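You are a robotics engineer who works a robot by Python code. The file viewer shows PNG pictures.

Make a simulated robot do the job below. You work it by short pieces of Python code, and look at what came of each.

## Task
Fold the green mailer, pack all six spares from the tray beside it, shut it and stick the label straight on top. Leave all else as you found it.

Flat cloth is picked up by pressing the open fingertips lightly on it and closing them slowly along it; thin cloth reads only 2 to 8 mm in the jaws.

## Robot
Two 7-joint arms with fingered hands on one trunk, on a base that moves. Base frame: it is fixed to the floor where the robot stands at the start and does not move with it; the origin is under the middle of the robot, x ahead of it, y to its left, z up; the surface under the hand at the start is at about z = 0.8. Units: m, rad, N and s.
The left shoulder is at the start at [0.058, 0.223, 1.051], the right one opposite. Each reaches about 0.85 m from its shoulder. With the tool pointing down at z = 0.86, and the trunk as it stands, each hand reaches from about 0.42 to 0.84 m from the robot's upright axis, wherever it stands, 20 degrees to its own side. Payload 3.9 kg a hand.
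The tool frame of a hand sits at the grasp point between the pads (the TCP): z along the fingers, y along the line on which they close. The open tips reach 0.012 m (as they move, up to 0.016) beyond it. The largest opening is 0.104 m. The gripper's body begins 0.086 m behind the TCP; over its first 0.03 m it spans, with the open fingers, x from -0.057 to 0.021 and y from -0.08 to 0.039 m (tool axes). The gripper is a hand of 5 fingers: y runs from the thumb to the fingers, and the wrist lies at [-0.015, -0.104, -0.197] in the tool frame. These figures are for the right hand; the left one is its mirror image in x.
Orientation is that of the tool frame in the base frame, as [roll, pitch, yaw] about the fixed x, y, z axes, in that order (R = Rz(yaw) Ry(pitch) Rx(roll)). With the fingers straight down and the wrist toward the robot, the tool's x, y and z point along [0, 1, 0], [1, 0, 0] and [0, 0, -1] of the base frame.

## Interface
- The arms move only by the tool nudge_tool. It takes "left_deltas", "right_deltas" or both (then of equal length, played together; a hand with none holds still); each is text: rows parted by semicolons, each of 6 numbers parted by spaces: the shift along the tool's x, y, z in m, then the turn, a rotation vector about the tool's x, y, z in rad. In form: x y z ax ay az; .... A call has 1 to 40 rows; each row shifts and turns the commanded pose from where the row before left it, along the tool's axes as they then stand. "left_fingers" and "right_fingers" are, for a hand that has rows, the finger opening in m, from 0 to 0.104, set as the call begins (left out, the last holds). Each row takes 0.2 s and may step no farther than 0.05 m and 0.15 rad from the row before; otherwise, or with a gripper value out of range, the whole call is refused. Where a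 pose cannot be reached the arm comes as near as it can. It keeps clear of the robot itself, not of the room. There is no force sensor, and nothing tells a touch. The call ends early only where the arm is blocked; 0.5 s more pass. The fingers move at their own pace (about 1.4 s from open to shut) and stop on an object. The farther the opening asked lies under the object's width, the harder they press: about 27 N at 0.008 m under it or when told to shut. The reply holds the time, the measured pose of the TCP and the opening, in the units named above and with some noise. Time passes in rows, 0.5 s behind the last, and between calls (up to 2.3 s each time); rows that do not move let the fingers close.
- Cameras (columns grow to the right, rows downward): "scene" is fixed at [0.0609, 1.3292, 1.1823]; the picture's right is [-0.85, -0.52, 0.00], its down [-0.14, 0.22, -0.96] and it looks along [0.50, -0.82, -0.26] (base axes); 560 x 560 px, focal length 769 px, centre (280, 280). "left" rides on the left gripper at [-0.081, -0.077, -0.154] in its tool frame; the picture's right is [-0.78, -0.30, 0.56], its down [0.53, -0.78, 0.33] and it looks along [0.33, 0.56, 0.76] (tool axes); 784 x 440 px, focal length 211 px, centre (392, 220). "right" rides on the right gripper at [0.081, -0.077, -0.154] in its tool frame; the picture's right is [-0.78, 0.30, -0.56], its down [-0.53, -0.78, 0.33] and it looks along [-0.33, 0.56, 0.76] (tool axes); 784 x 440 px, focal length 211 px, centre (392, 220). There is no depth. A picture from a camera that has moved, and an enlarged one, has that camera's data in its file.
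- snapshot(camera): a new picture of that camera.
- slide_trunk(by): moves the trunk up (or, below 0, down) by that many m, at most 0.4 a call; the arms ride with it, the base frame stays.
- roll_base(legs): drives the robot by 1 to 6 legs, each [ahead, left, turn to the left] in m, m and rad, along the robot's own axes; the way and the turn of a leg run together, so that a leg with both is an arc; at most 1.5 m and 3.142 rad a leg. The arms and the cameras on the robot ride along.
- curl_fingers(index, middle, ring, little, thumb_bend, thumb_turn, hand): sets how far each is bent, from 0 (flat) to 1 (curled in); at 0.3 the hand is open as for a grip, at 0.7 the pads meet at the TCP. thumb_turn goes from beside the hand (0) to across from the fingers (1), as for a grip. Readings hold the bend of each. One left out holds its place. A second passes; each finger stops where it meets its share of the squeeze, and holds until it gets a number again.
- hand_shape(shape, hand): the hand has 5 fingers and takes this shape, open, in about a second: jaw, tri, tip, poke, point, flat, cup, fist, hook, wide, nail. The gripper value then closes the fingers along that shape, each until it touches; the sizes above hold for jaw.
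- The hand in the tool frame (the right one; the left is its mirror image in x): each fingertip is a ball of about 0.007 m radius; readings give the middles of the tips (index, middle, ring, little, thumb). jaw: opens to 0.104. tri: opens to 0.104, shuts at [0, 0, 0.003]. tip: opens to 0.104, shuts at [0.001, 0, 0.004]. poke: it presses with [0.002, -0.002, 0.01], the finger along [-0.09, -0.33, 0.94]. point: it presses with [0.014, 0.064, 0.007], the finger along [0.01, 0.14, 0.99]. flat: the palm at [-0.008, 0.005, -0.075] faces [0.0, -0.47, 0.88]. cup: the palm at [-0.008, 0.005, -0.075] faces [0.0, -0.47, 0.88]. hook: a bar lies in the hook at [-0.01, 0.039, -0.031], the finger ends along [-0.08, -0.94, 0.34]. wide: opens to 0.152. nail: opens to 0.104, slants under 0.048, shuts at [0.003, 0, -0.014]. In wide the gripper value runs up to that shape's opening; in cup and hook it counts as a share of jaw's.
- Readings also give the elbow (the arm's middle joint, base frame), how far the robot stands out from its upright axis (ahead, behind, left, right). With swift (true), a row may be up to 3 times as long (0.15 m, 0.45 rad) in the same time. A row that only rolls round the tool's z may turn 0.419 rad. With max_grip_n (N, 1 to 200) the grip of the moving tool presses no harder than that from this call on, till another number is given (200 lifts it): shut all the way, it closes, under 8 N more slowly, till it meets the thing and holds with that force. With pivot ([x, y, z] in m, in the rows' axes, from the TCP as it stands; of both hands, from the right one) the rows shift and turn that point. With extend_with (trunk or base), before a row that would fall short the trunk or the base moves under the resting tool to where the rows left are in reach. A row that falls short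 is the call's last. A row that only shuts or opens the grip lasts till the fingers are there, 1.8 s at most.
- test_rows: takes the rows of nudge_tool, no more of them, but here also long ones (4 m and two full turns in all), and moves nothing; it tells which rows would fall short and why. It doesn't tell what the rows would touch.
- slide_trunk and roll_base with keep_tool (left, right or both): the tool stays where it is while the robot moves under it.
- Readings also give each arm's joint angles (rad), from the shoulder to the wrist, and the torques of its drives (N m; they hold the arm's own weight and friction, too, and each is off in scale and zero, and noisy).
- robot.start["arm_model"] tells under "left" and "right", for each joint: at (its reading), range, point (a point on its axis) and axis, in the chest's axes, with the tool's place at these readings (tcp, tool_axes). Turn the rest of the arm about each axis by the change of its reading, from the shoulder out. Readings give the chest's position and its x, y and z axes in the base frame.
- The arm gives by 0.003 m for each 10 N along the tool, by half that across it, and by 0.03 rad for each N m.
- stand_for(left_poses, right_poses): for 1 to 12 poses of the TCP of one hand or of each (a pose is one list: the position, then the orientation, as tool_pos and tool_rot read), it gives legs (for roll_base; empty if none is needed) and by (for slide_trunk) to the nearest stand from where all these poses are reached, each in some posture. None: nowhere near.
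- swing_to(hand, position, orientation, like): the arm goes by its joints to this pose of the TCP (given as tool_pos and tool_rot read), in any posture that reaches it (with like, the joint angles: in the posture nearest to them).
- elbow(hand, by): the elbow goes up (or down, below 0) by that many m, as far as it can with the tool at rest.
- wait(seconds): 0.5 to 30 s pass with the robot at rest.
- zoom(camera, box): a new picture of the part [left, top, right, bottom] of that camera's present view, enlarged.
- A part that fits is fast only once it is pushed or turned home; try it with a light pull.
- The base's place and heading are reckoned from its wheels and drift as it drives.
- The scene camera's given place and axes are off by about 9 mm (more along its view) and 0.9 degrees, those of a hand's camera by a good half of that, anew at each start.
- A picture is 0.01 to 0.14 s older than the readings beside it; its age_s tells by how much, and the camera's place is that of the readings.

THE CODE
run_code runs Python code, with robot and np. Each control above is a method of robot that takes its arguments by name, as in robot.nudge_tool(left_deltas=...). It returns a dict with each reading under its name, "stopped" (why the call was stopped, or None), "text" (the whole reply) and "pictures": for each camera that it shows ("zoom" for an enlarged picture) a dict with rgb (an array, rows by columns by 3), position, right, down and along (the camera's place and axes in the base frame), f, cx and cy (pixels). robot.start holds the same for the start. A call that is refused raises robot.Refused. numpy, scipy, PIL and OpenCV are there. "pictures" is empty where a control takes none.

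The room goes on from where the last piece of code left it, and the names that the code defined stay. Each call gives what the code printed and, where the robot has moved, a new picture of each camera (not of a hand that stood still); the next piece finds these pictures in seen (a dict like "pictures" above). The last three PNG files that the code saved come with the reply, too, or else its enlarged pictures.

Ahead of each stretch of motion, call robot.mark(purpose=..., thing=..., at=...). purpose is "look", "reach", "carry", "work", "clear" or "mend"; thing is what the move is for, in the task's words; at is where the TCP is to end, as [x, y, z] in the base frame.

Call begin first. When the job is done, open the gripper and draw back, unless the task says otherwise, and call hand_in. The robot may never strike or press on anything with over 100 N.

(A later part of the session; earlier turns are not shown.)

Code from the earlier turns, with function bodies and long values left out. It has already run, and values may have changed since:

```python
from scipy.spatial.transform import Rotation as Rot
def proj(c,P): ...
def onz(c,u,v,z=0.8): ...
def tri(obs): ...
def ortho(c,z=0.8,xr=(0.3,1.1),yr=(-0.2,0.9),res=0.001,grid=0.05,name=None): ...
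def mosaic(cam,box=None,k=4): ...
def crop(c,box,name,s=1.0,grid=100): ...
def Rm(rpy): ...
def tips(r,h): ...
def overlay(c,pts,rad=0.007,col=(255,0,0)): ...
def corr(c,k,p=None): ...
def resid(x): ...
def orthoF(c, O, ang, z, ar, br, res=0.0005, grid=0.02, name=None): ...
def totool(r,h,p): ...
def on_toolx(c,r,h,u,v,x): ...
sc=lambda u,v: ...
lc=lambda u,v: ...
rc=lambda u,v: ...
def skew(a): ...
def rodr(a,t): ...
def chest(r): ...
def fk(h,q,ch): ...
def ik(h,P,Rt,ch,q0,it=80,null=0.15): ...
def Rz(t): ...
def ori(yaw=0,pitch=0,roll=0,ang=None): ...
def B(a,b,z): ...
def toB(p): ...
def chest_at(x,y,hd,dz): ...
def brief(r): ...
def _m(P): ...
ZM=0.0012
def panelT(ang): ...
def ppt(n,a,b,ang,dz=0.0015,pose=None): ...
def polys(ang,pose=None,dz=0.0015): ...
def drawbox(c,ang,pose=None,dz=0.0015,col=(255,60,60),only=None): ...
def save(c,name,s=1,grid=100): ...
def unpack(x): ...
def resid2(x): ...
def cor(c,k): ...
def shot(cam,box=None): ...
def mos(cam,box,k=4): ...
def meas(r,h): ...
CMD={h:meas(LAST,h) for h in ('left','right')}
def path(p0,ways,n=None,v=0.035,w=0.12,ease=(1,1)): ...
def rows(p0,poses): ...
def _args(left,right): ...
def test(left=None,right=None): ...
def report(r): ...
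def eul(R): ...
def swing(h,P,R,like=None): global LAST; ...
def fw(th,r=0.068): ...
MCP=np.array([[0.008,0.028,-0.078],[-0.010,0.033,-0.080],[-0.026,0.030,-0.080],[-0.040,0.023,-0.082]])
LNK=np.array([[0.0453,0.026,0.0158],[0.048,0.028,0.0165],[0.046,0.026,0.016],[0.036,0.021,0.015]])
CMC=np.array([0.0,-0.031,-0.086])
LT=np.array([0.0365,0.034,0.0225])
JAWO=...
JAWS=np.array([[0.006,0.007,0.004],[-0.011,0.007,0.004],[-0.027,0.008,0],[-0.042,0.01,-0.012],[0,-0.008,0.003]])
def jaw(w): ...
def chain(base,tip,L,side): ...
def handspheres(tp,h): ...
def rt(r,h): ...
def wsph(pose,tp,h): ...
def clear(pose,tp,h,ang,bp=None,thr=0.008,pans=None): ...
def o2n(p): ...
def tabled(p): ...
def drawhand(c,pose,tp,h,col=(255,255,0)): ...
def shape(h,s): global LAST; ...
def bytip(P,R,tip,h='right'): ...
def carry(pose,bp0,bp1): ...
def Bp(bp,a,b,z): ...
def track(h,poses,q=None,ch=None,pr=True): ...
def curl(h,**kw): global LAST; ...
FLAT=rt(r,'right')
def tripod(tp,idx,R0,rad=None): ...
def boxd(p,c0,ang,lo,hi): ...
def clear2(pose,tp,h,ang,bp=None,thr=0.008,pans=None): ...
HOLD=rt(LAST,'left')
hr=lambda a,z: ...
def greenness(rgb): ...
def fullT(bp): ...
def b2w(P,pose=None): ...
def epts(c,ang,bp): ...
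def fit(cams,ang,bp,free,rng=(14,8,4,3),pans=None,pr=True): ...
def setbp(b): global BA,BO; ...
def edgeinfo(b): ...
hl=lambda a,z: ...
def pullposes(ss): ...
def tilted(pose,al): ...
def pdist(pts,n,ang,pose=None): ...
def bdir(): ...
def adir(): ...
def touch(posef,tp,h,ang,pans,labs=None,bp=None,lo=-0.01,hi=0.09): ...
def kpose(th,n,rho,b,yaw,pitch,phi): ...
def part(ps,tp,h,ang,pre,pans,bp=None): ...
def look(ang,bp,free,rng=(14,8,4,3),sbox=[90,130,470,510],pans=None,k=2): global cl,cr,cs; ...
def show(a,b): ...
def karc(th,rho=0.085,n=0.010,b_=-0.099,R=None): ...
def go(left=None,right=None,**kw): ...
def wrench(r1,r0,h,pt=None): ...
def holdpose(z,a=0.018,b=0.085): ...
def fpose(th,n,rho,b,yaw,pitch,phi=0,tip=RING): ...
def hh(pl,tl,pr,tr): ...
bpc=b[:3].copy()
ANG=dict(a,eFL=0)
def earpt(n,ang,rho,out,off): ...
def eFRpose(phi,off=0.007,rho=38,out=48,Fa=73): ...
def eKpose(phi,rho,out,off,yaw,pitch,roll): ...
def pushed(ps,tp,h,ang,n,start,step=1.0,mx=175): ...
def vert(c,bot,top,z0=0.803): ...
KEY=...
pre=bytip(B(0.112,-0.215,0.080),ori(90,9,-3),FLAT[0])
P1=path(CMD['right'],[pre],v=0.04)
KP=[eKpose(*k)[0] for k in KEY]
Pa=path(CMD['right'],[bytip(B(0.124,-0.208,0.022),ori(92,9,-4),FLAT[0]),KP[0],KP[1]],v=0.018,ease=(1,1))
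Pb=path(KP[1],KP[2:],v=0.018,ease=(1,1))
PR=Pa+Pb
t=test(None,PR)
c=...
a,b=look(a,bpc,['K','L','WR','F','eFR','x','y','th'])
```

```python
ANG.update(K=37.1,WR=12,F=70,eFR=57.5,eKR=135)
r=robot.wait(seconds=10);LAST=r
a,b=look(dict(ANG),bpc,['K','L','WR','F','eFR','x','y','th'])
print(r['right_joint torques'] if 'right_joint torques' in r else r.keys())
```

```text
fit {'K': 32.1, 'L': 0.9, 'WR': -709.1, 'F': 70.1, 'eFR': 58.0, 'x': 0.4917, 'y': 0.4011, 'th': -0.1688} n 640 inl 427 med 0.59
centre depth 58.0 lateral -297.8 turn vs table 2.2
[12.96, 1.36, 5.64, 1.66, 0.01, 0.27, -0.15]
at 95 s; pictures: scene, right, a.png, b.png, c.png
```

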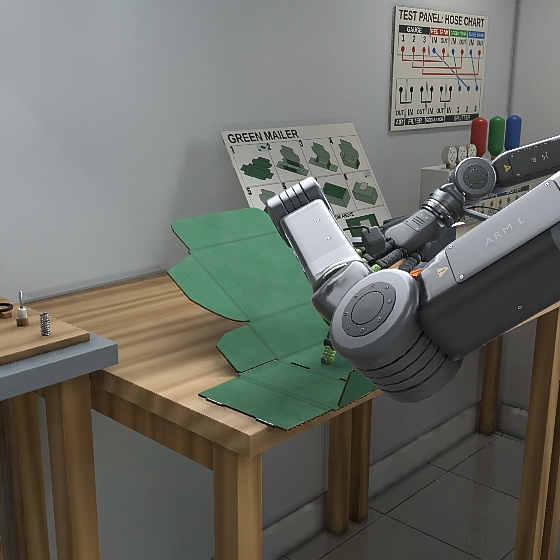

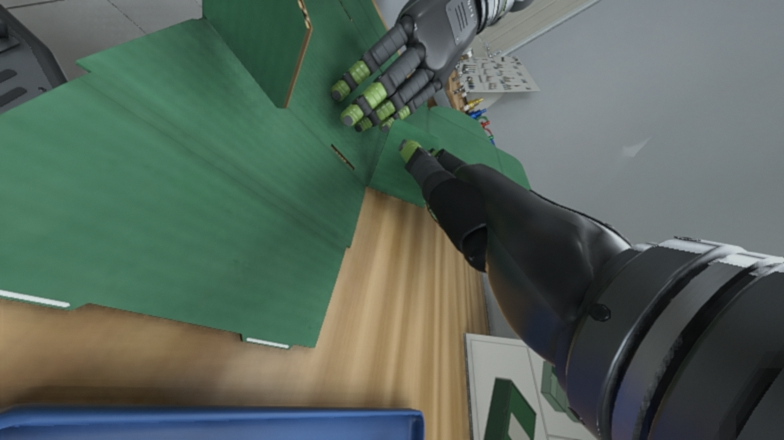

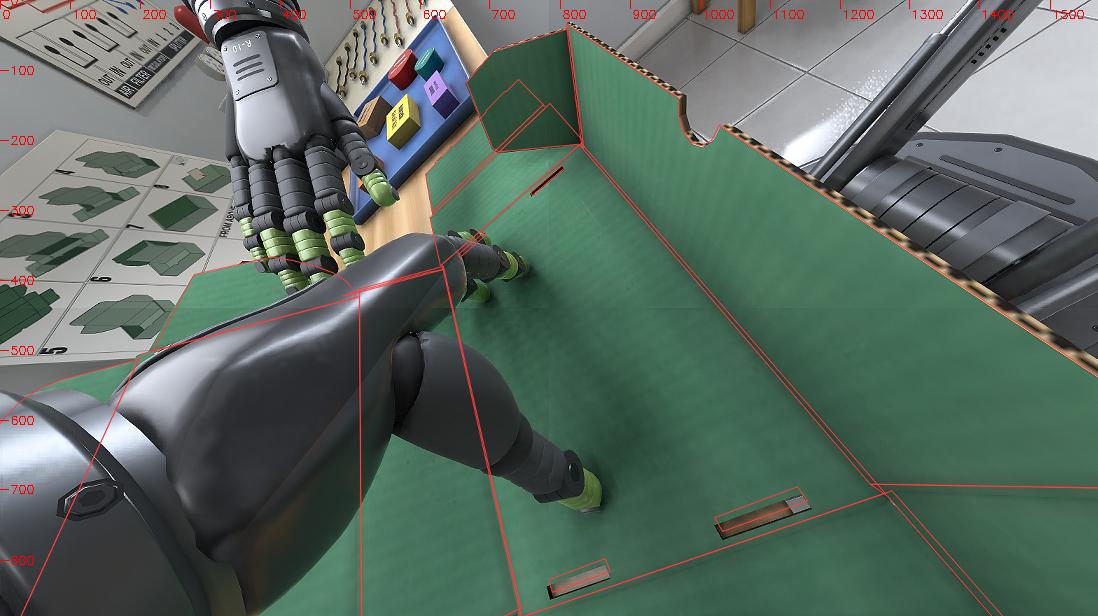

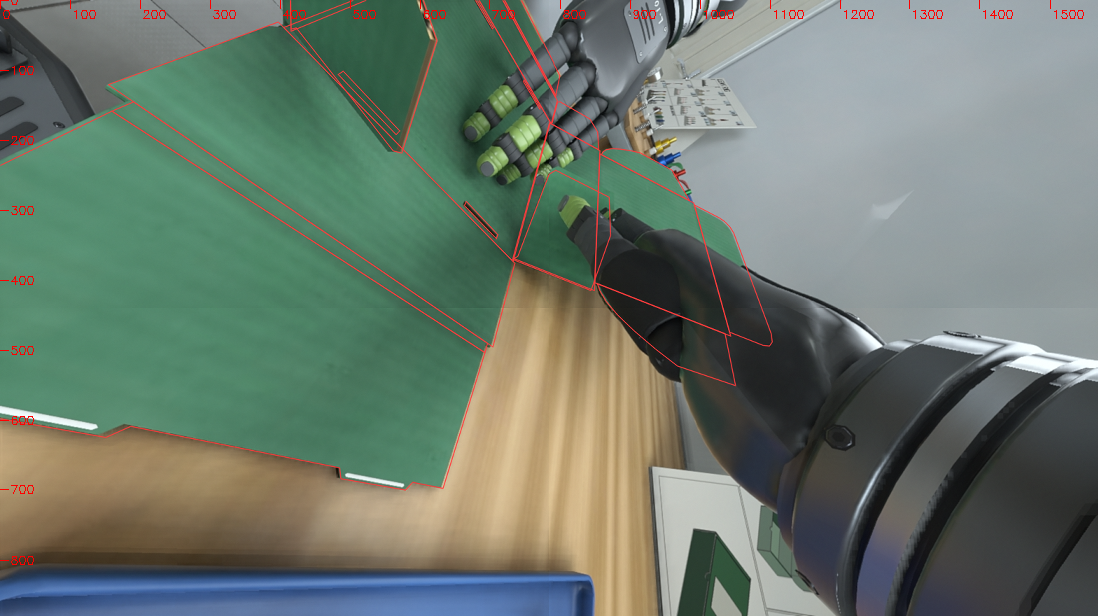

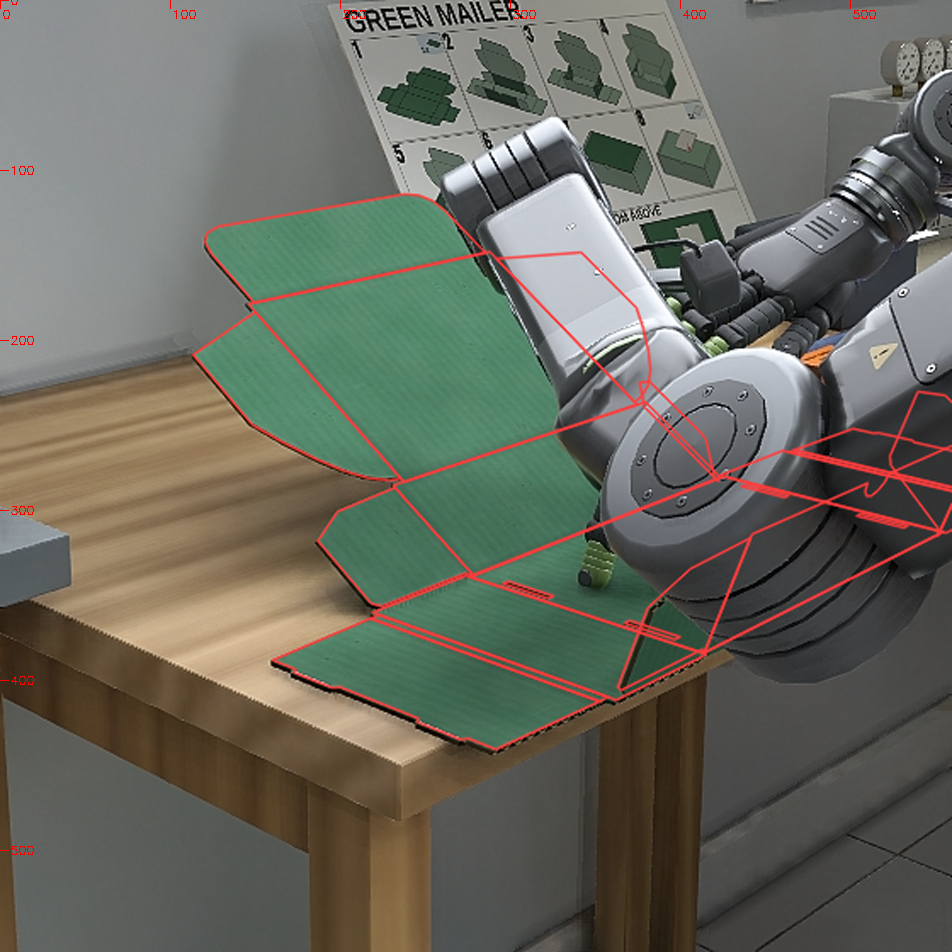

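```python
ANG.update(K=32)
w1=bytip(B(0.080,-0.135,0.085),ori(87,8,-14),FLAT[0]);w2=bytip(B(0.030,-0.150,0.115),ori(90,5,-5),FLAT[0])
PR=path(CMD['right'],[w1,w2],v=0.025)
for e in (70,100,130):
    a=dict(ANG);a['eKR']=e;print(e,clear2(w2,FLAT,'right',a,thr=0.015),hh(CMD['left'],HOLD,w2,FLAT))
robot.mark(purpose='clear',thing='back right ear of the green mailer',at=[float(x) for x in PR[-1][0]])
t=test(None,PR)
if 'every row' in t['text']:
    r=go(None,PR)
    a=dict(ANG);a['eKR']=70;a['K']=27
    a,b=look(a,bpc,['K','L','F','eFR','x','y','th'])
```

```text
70 [] middle1-middle3 90
100 [] middle1-middle3 90
130 [] middle1-middle3 90
every row is in reach
right fingertips at the last pose, as now bent (base frame): [[0.494, 0.249, 0.916], [0.519, 0.255, 0.914], [0.539, 0.242, 0.919], [0.555, 0.216, 0.931], [0.457, 0.214, 0.932]]
t 97.4 stopped None
left B [15.  18.5  6.5] err mm [ 1.7 -4.6  8.4] rot [-0.018  0.01   0.005] w 0.1211 q [ 0.88  0.32 -0.81  1.43  1.3  -1.51 -0.94] el [0.33 0.71 0.94]
   bend [0.19, 0.02, 0.19, 0.2, 0.17, 1.0] tipsB [[6.3, -54.1, 7.6], [20.4, -86.8, 18.6], [42.2, -56.7, 8.3], [59.9, -47.7, 25.7], [18.9, 81.4, 8.6]]
right B [  43.8 -244.7   82.7] err mm [-0.3 -1.  -1. ] rot [ 0.    -0.001  0.003] w 0.0962 q [ 1.43  1.1  -1.55  1.71 -1.09  0.93  2.04] el [ 0.2  -0.1   1.12]
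   bend [0.0, 0.03, 0.01, 0.0, 0.32, 0.0] tipsB [[29.5, -151.0, 115.0], [54.0, -146.8, 104.4], [75.4, -150.9, 117.9], [95.8, -173.7, 129.5], [-0.6, -190.6, 130.4]]
EXTRA ["right joints allow a turn about the tool's z of: [0.524, -5.411]"]
fit {'K': 34.9, 'L': -1.4, 'F': 70.3, 'eFR': 58.3, 'x': 0.4917, 'y': 0.4019, 'th': -0.1677} n 677 inl 437 med 0.69
centre depth 57.9 lateral -297.0 turn vs table 2.3
at 97 s; pictures: scene, right, a.png, b.png, c.png
```

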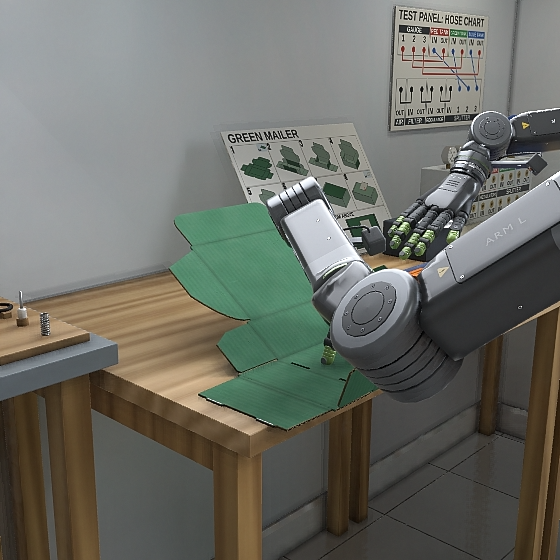

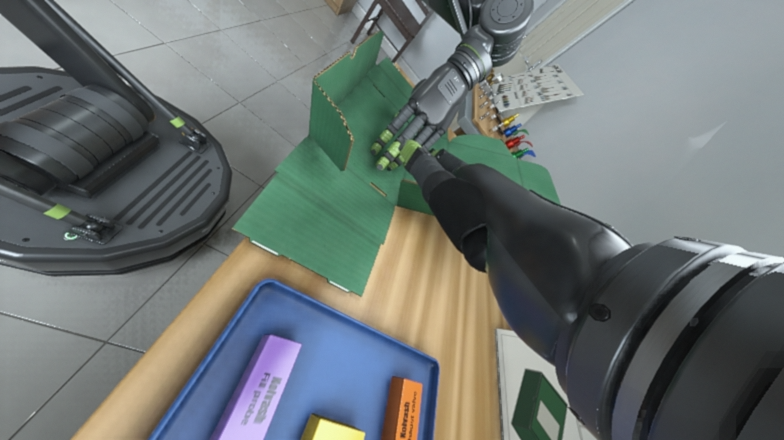

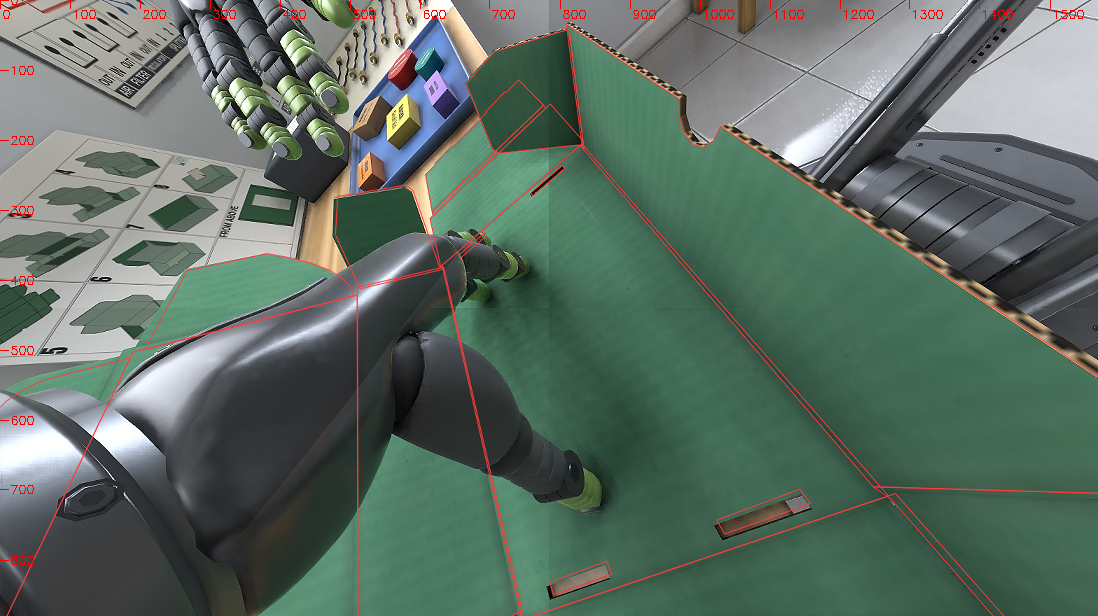

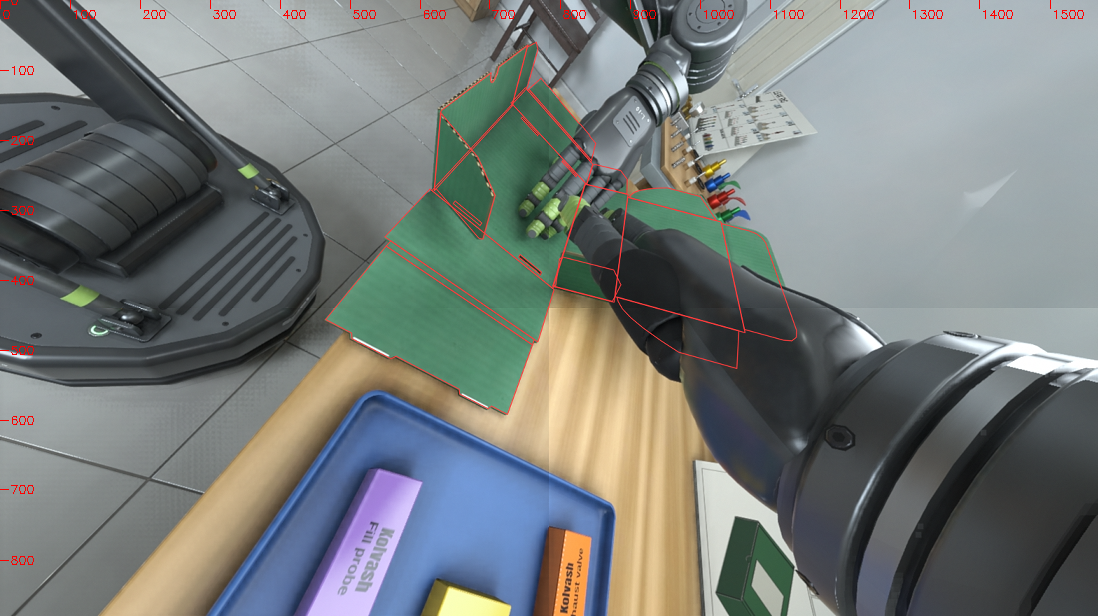

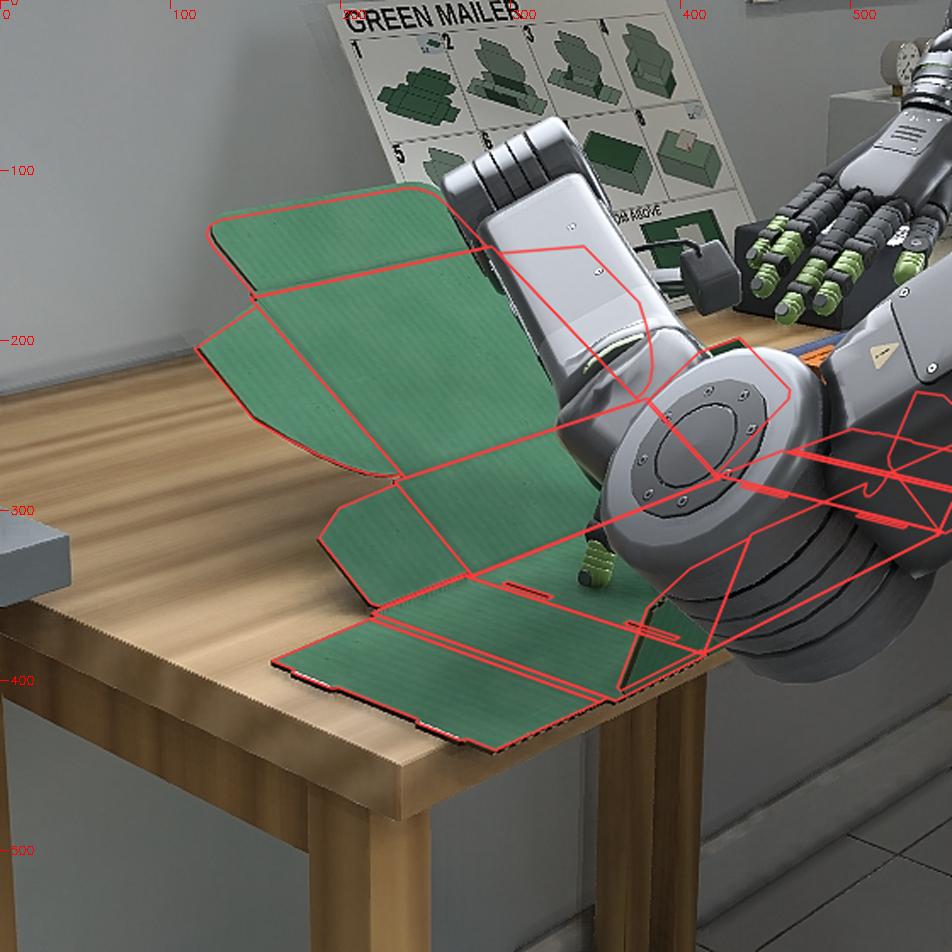

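```python
ANG.update(K=34.5,eKR=70,F=70,eFR=58,L=0,WR=11)
print(MCP,CMC,LNK,LT,JAWO,JAWS,HOLD)
PH=np.vstack([jaw(0.066)[:4],FLAT[4]])
PALM0=np.array([-0.008,0.005,-0.075]);PALMN=np.array([0,-0.47,0.88]);PALMN/=np.linalg.norm(PALMN);PALMU=np.array([0,PALMN[2],-PALMN[1]])
def aboutK(pose,deg):
    c=B(0.0763,0,ZM);R=rodr(bdir(),-np.radians(deg));return (c+R@(pose[0]-c),R@pose[1])
def palmpose(th,pitch=21,x=-0.029,back=0.012,gap=0,yaw=90,th0=80,ear=70):
    a=dict(ANG);a['K']=th0;a['eKR']=ear
    c=ppt('eKR',142.3,-162,a,dz=0)
    pt=np.array([x,PALM0[1],PALM0[2]])-back*PALMU+gap*PALMN
    return aboutK(bytip(c,ori(yaw,pitch),pt),th-th0)
Ls=(CMD['left'][0]+0.07*bdir(),CMD['left'][1])
q=None
for th,gap in ((34.5,0.02),(34.5,0),(45,0),(57,0),(70,0),(80,0)):
    ps=palmpose(th,gap=gap);a=dict(ANG);a['K']=th
    print(th,(toB(ps[0])*1000).round(0),(toB(ps[0]+PH@ps[1].T)*1000).round(0).tolist(),clear2(ps,PH,'right',a,thr=0.012),hh(Ls,HOLD,ps,PH))
    q=track('right',path(CMD['right'],[ps]) if q is None else [ps]*2,q)
```

```text
[[ 0.008  0.028 -0.078]
 [-0.01   0.036 -0.083]
 [-0.026  0.031 -0.081]
 [-0.04   0.023 -0.082]] [ 0.    -0.031 -0.086] [[0.0453 0.026  0.0158]
 [0.05   0.03   0.017 ]
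 [0.047  0.028  0.016 ]
 [0.036  0.021  0.015 ]] [0.0365 0.034  0.0225] [[ 0.0059  0.0578  0.0029]
 [-0.0113  0.0586  0.0041]
 [-0.0281  0.0594  0.0002]
 [-0.0428  0.0568 -0.0192]
 [ 0.0005 -0.0593  0.0016]] [[ 0.006  0.007  0.004]
 [-0.011  0.007  0.004]
 [-0.027  0.008  0.   ]
 [-0.042  0.01  -0.012]
 [ 0.    -0.008  0.003]] [[ 0.0079  0.0724 -0.0043]
 [-0.0112  0.1042 -0.0174]
 [-0.029   0.0751 -0.0061]
 [-0.0468  0.0635 -0.0234]
 [ 0.0001 -0.06    0.0026]]
34.5 [ 47. -95.  58.] [[51.0, -57.0, 70.0], [63.0, -56.0, 57.0], [77.0, -57.0, 48.0], [98.0, -64.0, 48.0], [65.0, -60.0, 132.0]] ['eKR:thumb1+ 10.5'] middle2-middle3 56
right ik err 0.0000 margin 0.64 q [ 1.27  0.48 -1.54  0.87 -0.5   1.37  2.2 ] elbow [0.33 0.03 1.04] wrist [0.61 0.12 0.95]
34.5 [ 33. -97.  44.] [[37.0, -59.0, 56.0], [49.0, -59.0, 43.0], [63.0, -59.0, 34.0], [84.0, -66.0, 34.0], [51.0, -62.0, 118.0]] ['eKR:thumb1- -4.7'] middle2-middle3 46
right ik err 0.0000 margin 0.69 q [ 1.25  0.51 -1.56  0.94 -0.5   1.32  2.18] elbow [0.32 0.02 1.04] wrist [0.59 0.12 0.94]
45 [ 26. -97.  35.] [[28.0, -59.0, 48.0], [41.0, -59.0, 38.0], [57.0, -59.0, 31.0], [78.0, -66.0, 35.0], [30.0, -62.0, 112.0]] ['eKR:thumb1- -4.7'] middle2-middle3 41
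right ik err 0.0000 margin 0.86 q [ 1.25  0.61 -1.56  1.14 -0.57  1.14  2.1 ] elbow [ 0.31 -0.    1.04] wrist [0.57 0.12 0.95]
57 [ 20. -97.  24.] [[19.0, -59.0, 37.0], [35.0, -59.0, 29.0], [51.0, -59.0, 27.0], [71.0, -66.0, 35.0], [8.0, -62.0, 100.0]] ['eKR:thumb1- -4.7'] middle3-middle3 37
right ik err 0.0000 margin 0.98 q [ 1.24  0.69 -1.56  1.33 -0.67  0.96  2.02] elbow [ 0.29 -0.02  1.05] wrist [0.54 0.13 0.95]
70 [ 17. -97.  11.] [[13.0, -59.0, 23.0], [29.0, -59.0, 19.0], [46.0, -59.0, 20.0], [64.0, -66.0, 33.0], [-13.0, -62.0, 82.0]] ['base:middle3+ 8.9', 'eKR:thumb1- -4.7', 'table:middle3 11.6'] middle2-middle2 32
right ik err 0.0000 margin 1.01 q [ 1.2   0.77 -1.55  1.5  -0.79  0.77  1.93] elbow [ 0.27 -0.04  1.04] wrist [0.5  0.13 0.95]
80 [ 16. -97.   0.] [[10.0, -59.0, 11.0], [27.0, -59.0, 11.0], [43.0, -59.0, 15.0], [58.0, -66.0, 30.0], [-25.0, -62.0, 65.0]] ['base:middle3+ 0.4', 'eKR:thumb1- -4.7', 'table:middle3 3.1'] middle3-middle2 29
right ik err 0.0000 margin 0.91 q [ 1.16  0.81 -1.54  1.6  -0.9   0.62  1.86] elbow [ 0.26 -0.05  1.04] wrist [0.48 0.14 0.95]
at 97 s; pictures: none, as the robot has not moved
```

```python
print(clear2(CMD['right'],PH,'right',ANG,thr=0.03))
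robot.mark(purpose='reach',thing='back wall of the green mailer',at=[float(x) for x in palmpose(34.5)[0]])
r=curl('right',index=0.44,middle=0.44,ring=0.42,little=0.35)
c=shot('left',[200,0,380,110]);save(c,'a.png',1.5)
```

```text
[]
right None [[0.0069, 0.0502, 0.0034], [-0.0115, 0.0687, 0.0071], [-0.0275, 0.0487, 0.0008], [-0.0473, 0.0502, -0.0154], [0.0406, 0.0579, -0.0466]] [0.35, 0.23, 0.37, 0.36, 0.33, 0.09] 0.047
at 99 s; pictures: scene, right, a.png
```

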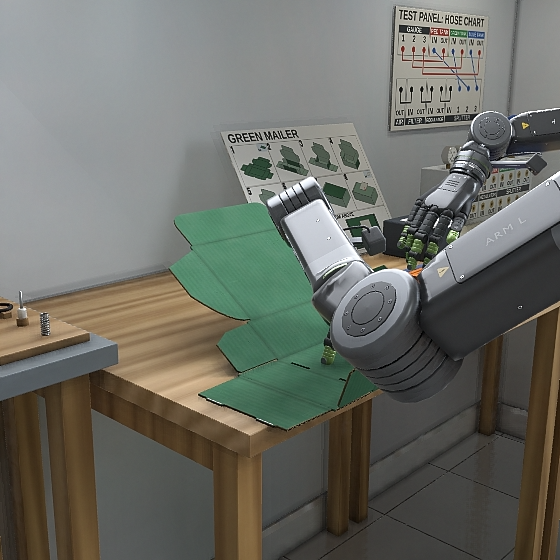

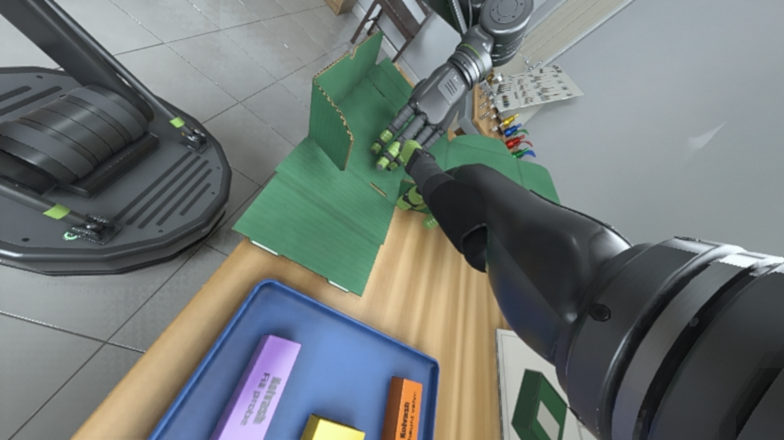

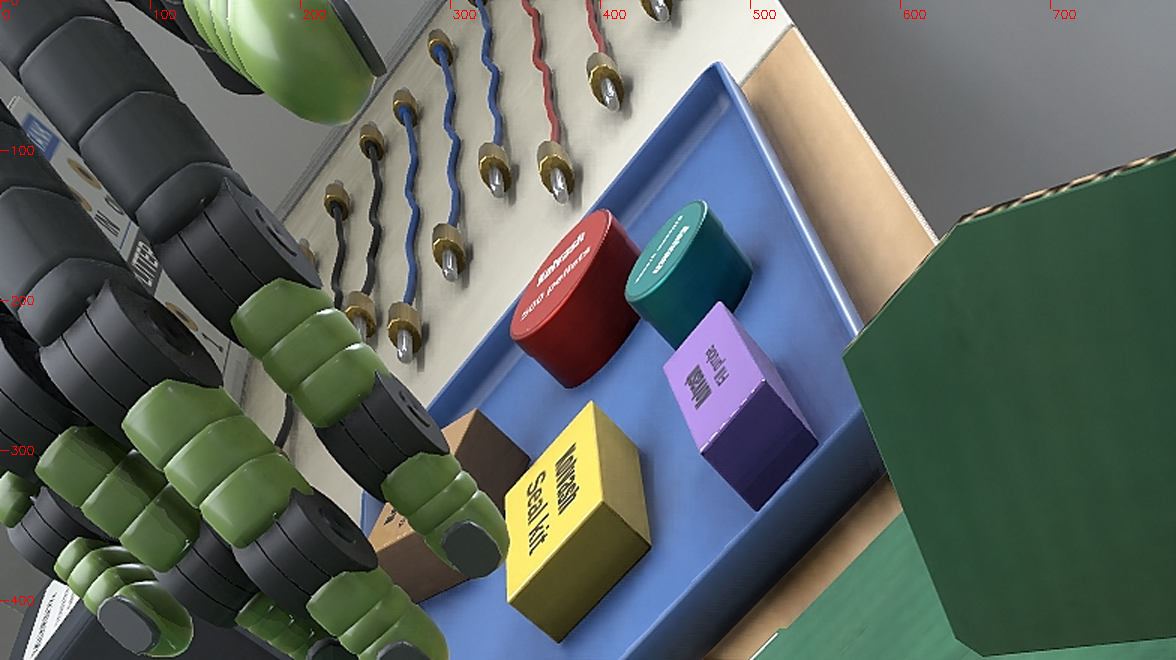

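```python
T0=np.array(r['right_fingertips'])
app=palmpose(34.5,gap=0.024,x=-0.031)
w1=(B(0.045,-0.195,0.116),ori(90,10,12));w2=(B(0.048,-0.125,0.104),ori(90,13,32))
print(Rot.from_matrix(ori(90,0,0).T@app[1]).as_euler('XYZ',degrees=True))
PR=path(CMD['right'],[w1,w2,app],n=14)
L0=CMD['left'];up=np.array([0,0,0.017])
PL=path(L0,[(L0[0]+up+0.004*bdir(),L0[1]),(L0[0]+up+0.068*bdir(),L0[1]),(L0[0]+0.072*bdir()+[0,0,0.002],L0[1])],n=9)
for i,ps in enumerate(PR):
    pl=PL[min(i,len(PL)-1)]
    print(i,clear2(ps,PH,'right',ANG,thr=0.012),clear2(ps,T0,'right',ANG,thr=0.012),hh(pl,HOLD,ps,T0),clear2(pl,HOLD,'left',ANG,thr=0.0))
track('right',PR);track('left',PL)
t=test(PL,PR)
```

```text
[-28.708   41.7496  20.0358]
0 [] [] middle2-middle3 99 ['base:index3+ -4.4', 'table:index3 -1.7']
1 [] [] middle2-middle3 94 []
2 [] [] middle2-middle3 96 []
3 [] [] middle2-middle3 101 []
4 [] [] middle2-middle3 104 []
5 [] [] middle2-middle3 101 []
6 [] [] middle2-middle3 93 []
7 [] [] middle1-middle3 84 ['base:index3+ -4.2', 'SL:thumb3+ -3.9', 'table:index3 -1.5']
8 [] [] middle1-middle3 76 ['base:index3- -7.8', 'SL:thumb3- -8.0', 'table:index3 -7.3']
9 [] [] middle1-middle3 68 ['base:index3- -7.8', 'SL:thumb3- -8.0', 'table:index3 -7.3']
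10 [] [] middle1-middle3 59 ['base:index3- -7.8', 'SL:thumb3- -8.0', 'table:index3 -7.3']
11 [] [] middle1-middle3 51 ['base:index3- -7.8', 'SL:thumb3- -8.0', 'table:index3 -7.3']
12 [] [] middle1-middle3 47 ['base:index3- -7.8', 'SL:thumb3- -8.0', 'table:index3 -7.3']
13 [] [] middle1-middle3 46 ['base:index3- -7.8', 'SL:thumb3- -8.0', 'table:index3 -7.3']
right ik err 0.0000 margin 0.59 q [ 1.29  0.48 -1.57  0.87 -0.47  1.36  2.19] elbow [0.33 0.03 1.05] wrist [0.61 0.12 0.95]
left ik err 0.0000 margin 0.53 q [ 1.02  0.57 -1.07  1.42  1.58 -1.35 -1.04] elbow [0.33 0.78 1.  ] wrist [0.56 0.58 1.  ]
every row is in reach
left fingertips at the last pose, as now bent (base frame): [[0.5, 0.422, 0.803], [0.51, 0.388, 0.813], [0.535, 0.414, 0.803], [0.554, 0.419, 0.821], [0.535, 0.554, 0.806]]
right fingertips at the last pose, as now bent (base frame): [[0.536, 0.348, 0.877], [0.555, 0.363, 0.866], [0.561, 0.341, 0.854], [0.585, 0.332, 0.851], [0.546, 0.334, 0.936]]
at 99 s; pictures: scene
```

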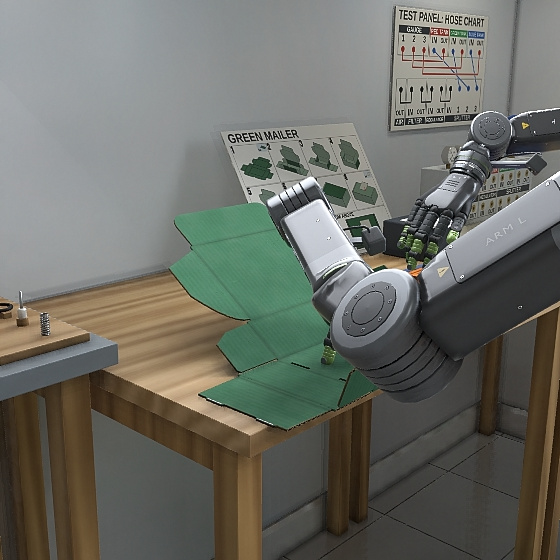

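```python
robot.mark(purpose='reach',thing='back wall of the green mailer',at=[float(x) for x in app[0]])
r=go(PL,PR)
print(r['right_fingertips'])
a,b=look(dict(ANG),bpc,['K','F','eFR','x','y','th'])
```

```text
t 102.7 stopped None
left B [15.9 93.2  6.6] err mm [ 2.6 -1.9  6.5] rot [-0.005  0.008 -0.001] w 0.1235 q [ 0.86  0.45 -0.74  1.44  1.36 -1.55 -1.04] el [0.32 0.75 0.95]
   bend [0.15, 0.02, 0.19, 0.2, 0.34, 1.0] tipsB [[5.8, 15.0, 10.0], [21.9, -12.2, 17.3], [42.4, 16.9, 7.9], [61.2, 27.0, 24.9], [18.4, 152.6, 9.2]]
right B [ 47.6 -94.8  60.6] err mm [-1.3 -0.4 -1.4] rot [0.002 0.002 0.001] w 0.0488 q [ 1.25  0.49 -1.48  0.88 -0.55  1.38  2.22] el [0.33 0.04 1.04]
   bend [0.43, 0.44, 0.42, 0.37, 0.33, 0.12] tipsB [[50.6, -55.8, 72.8], [62.9, -54.6, 60.8], [78.3, -53.5, 51.0], [102.8, -54.3, 49.0], [65.1, -57.3, 134.5]]
EXTRA ["left joints allow a turn about the tool's z of: [2.094, -2.618]", "right joints allow a turn about the tool's z of: [0.698, -0.349]"]
[[0.0066, 0.0402, 0.0039], [-0.0105, 0.0415, 0.004], [-0.0284, 0.044, 0.0005], [-0.0469, 0.049, -0.0149], [0.0406, 0.0579, -0.0466]]
fit {'K': 35.2, 'F': 69.0, 'eFR': 59.8, 'x': 0.4914, 'y': 0.4025, 'th': -0.1688} n 776 inl 501 med 0.6
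centre depth 57.4 lateral -296.5 turn vs table 2.2
at 103 s; pictures: scene, right, left, a.png, b.png, c.png
```

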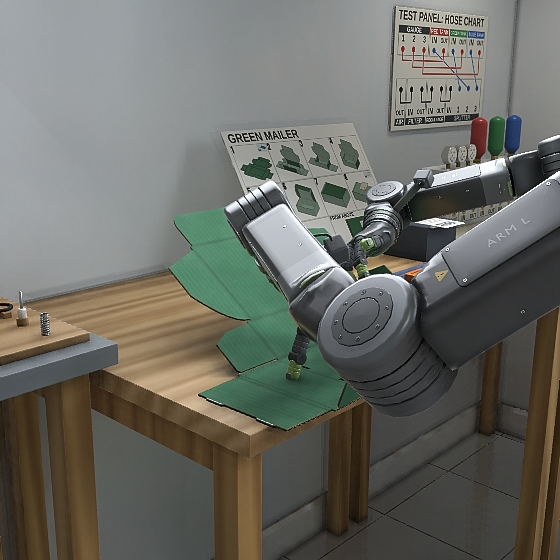

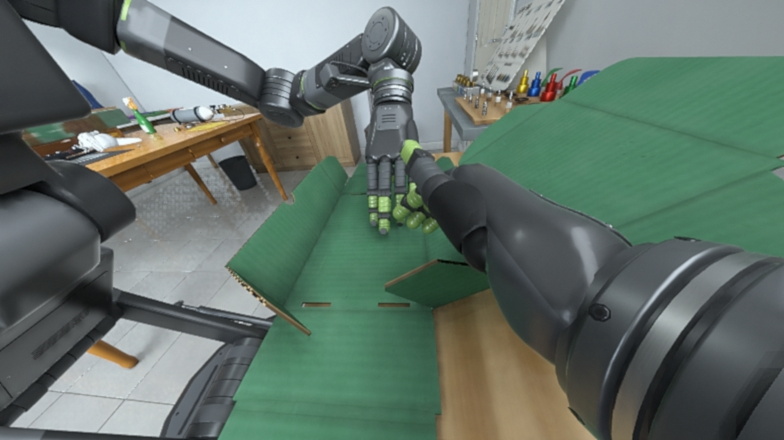

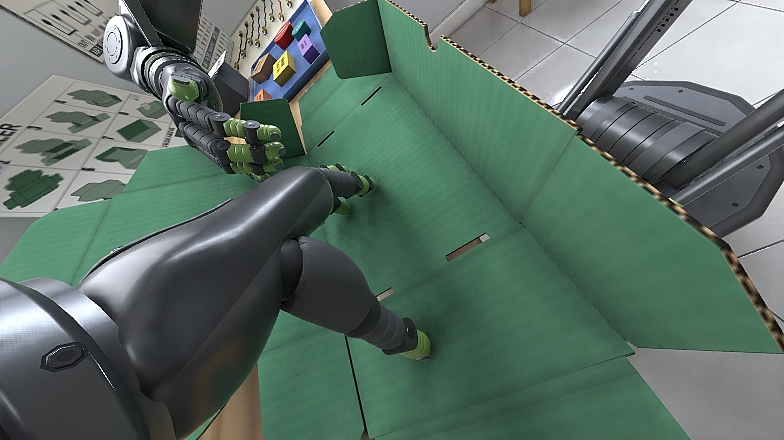

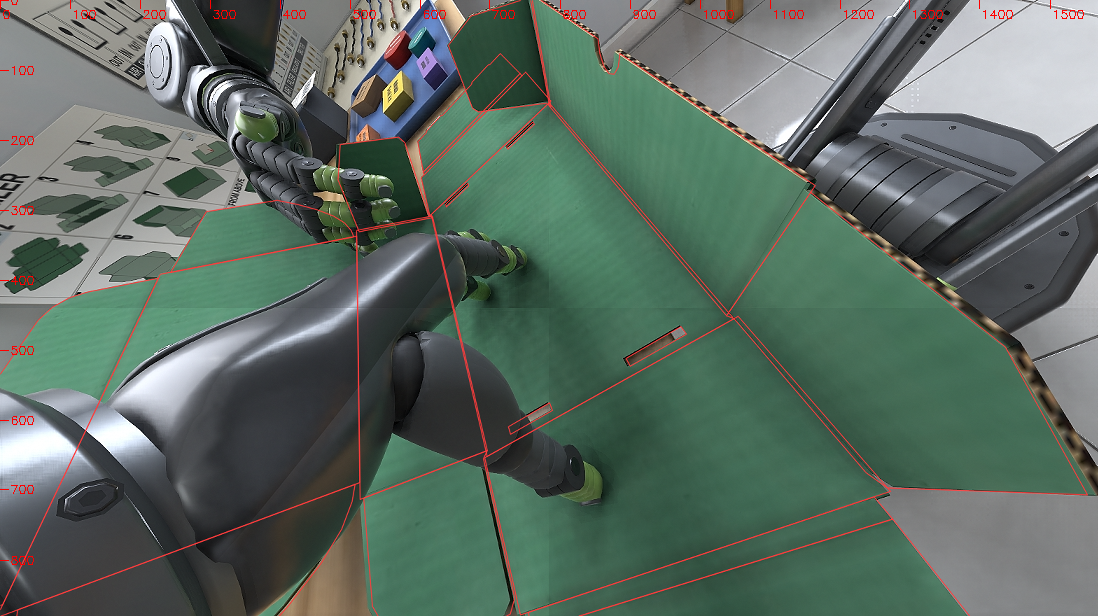

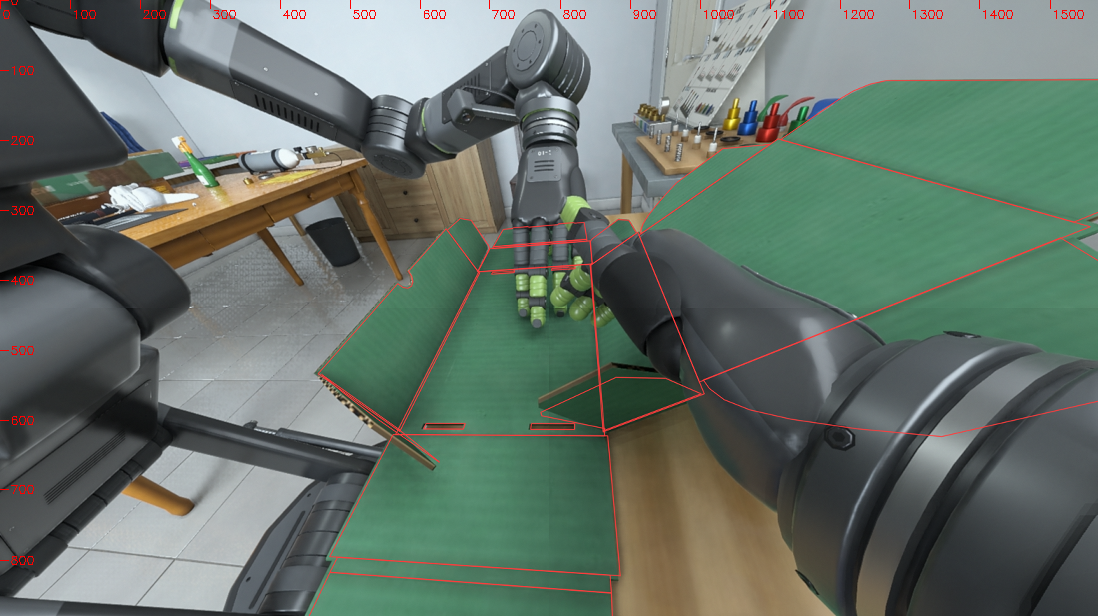

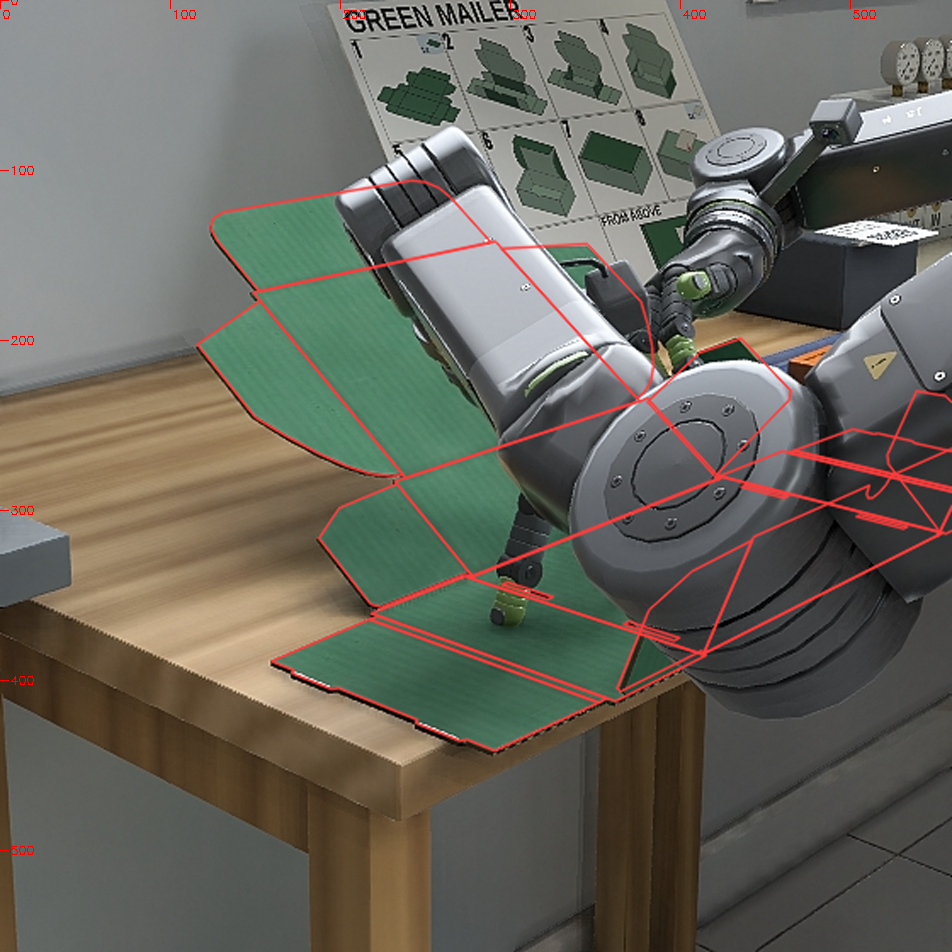

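```python
PH=np.array(r['right_fingertips'])
c=shot('right',[360,220,520,330])
im=c
for e,col in ((70,(255,0,0)),(80,(255,255,0)),(90,(0,255,255))):
    a=dict(ANG);a['K']=35;a['eKR']=e;im=drawbox(im,a,col=col,only=['eKR','K'],dz=0)
save(im,'a.png',1.8,50)
c2=shot('right',[200,230,360,350]);im=c2
for e,col in ((58,(255,0,0)),(66,(255,255,0))):
    a=dict(ANG);a['eFR']=e;im=drawbox(im,a,col=col,only=['eFR','F'],dz=0)
save(im,'b.png',1.8,50)
```

```text
at 103 s; pictures: a.png, b.png
```

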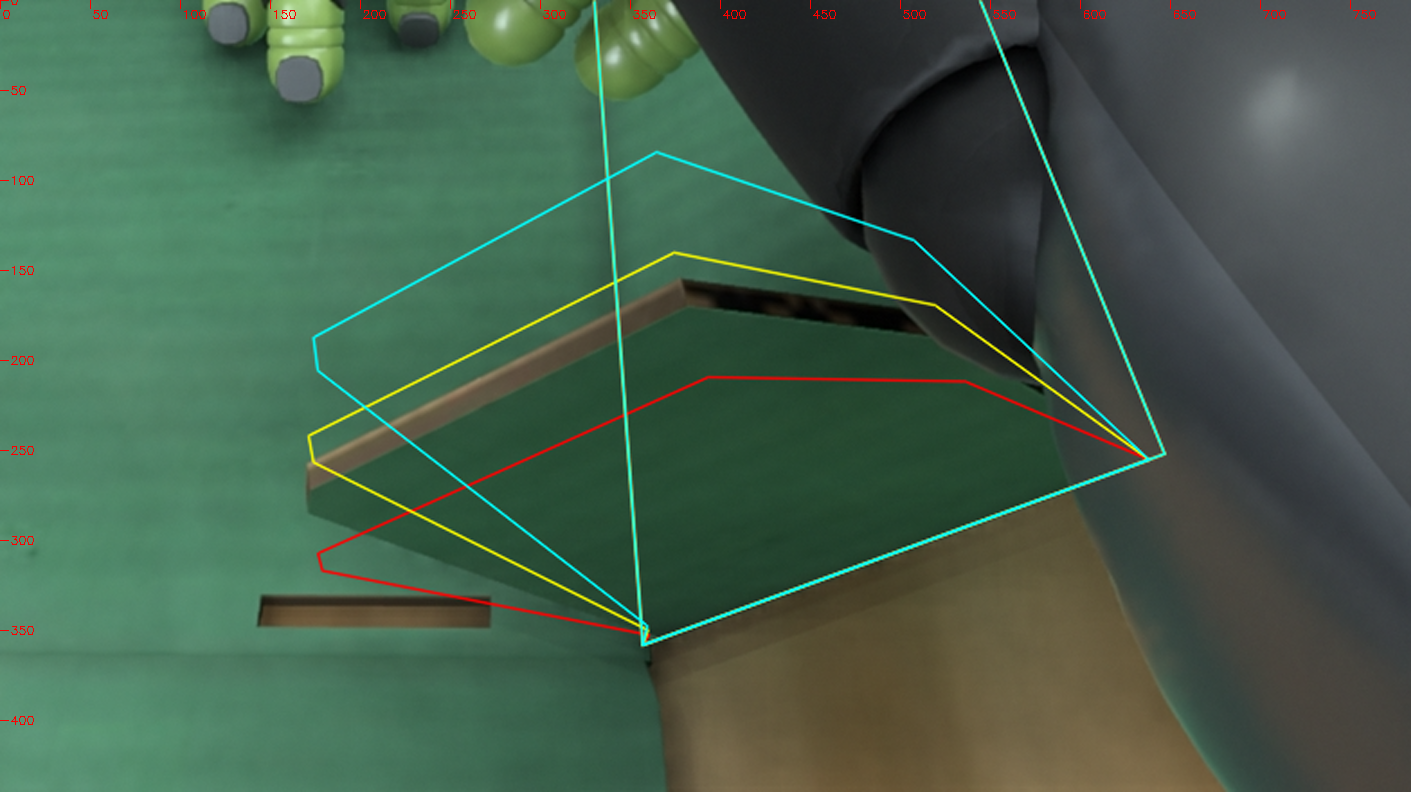

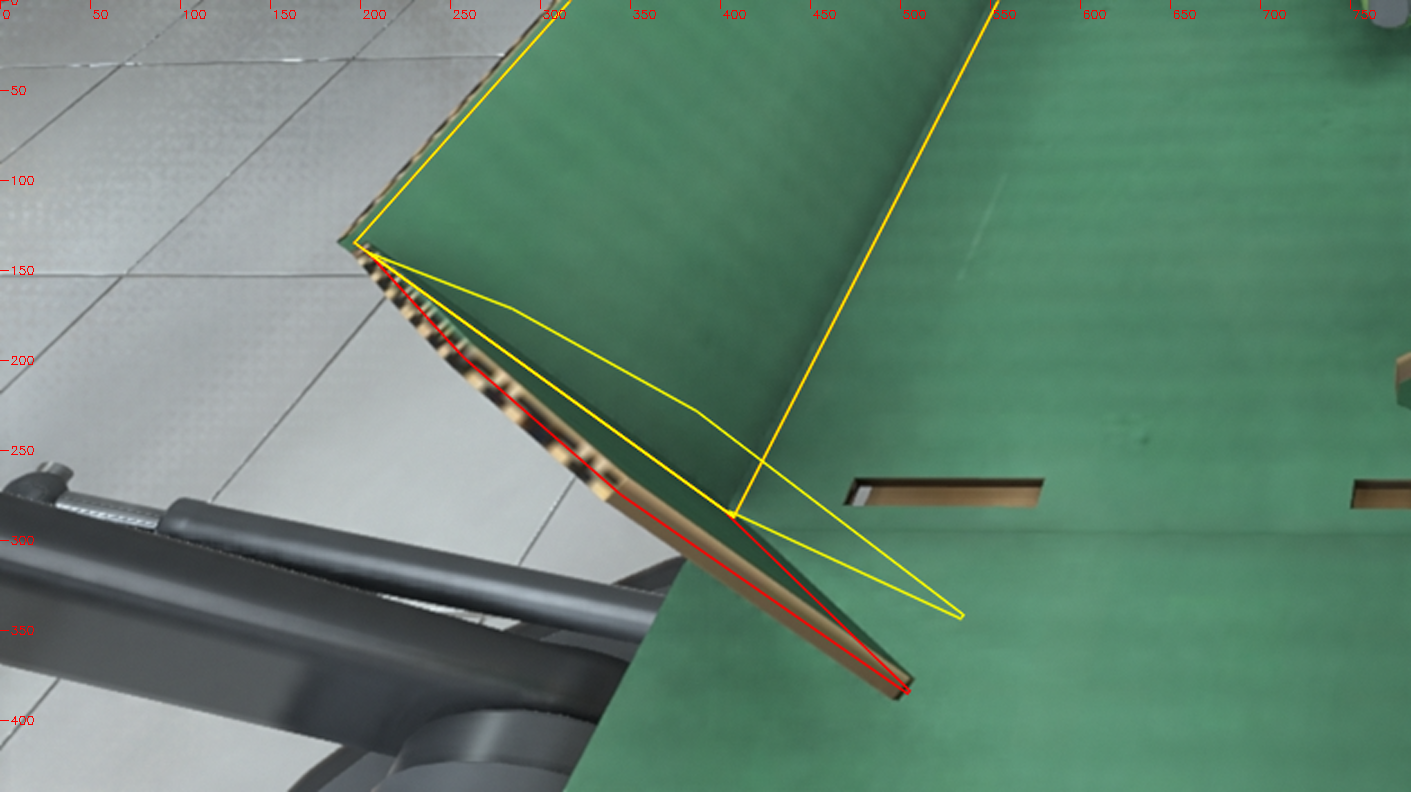

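```python
ANG.update(K=35,eKR=77)
pp=lambda th,gap=0,**k: palmpose(th,gap=gap,x=-0.031,ear=77,**k)
ways=[pp(35,0.008),pp(38,0.0)]+[pp(x) for x in (45,52,59,65,70)]
PR=path(CMD['right'],ways,v=0.02,w=0.075)
for ps in PR: print(hh(CMD['left'],HOLD,ps,PH),end='; ')
robot.mark(purpose='work',thing='back wall of the green mailer',at=[float(x) for x in PR[-1][0]])
t=test(None,PR)
if 'every row' in t['text']:
    r=go(None,PR)
    a=dict(ANG);a['K']=74
    a,b=look(a,bpc,['K','L','F','x','y','th'])
```

```text
middle2-middle3 50; middle2-middle3 41; middle2-middle3 37; middle2-middle3 36; middle2-middle3 34; middle3-middle3 33; middle3-middle3 31; middle3-middle3 30; middle2-middle2 28; middle2-middle2 27; middle2-middle2 27; every row is in reach
right fingertips at the last pose, as now bent (base frame): [[0.491, 0.35, 0.824], [0.507, 0.347, 0.821], [0.525, 0.345, 0.823], [0.546, 0.341, 0.835], [0.465, 0.351, 0.883]]
t 105.3 stopped None
left B [15.9 93.2  6.6] err mm [ 2.6 -1.9  6.5] rot [-0.005  0.008 -0.001] w 0.1238 q [ 0.86  0.45 -0.74  1.44  1.36 -1.55 -1.04] el [0.32 0.75 0.95]
   bend [0.15, 0.02, 0.19, 0.2, 0.34, 1.0] tipsB [[5.8, 15.0, 10.0], [21.9, -12.2, 17.3], [42.4, 16.9, 7.9], [61.2, 27.0, 24.9], [18.4, 152.6, 9.2]]
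right B [ 13.6 -91.4  12.7] err mm [0.6 0.4 0.8] rot [ 0.003  0.002 -0.002] w 0.0488 q [ 1.19  0.77 -1.52  1.52 -0.83  0.77  1.96] el [ 0.27 -0.04  1.04]
   bend [0.43, 0.44, 0.42, 0.36, 0.33, 0.13] tipsB [[8.9, -52.5, 24.3], [25.8, -51.2, 21.7], [44.1, -50.1, 22.7], [65.6, -50.3, 35.9], [-15.2, -54.0, 83.0]]
EXTRA ["right joints allow a turn about the tool's z of: [0.524, -6.283]"]
fit {'K': 62.4, 'L': 25.3, 'F': 69.8, 'x': 0.4911, 'y': 0.4018, 'th': -0.1694} n 569 inl 358 med 0.59
centre depth 57.3 lateral -297.2 turn vs table 2.2
at 105 s; pictures: scene, right, a.png, b.png, c.png
```

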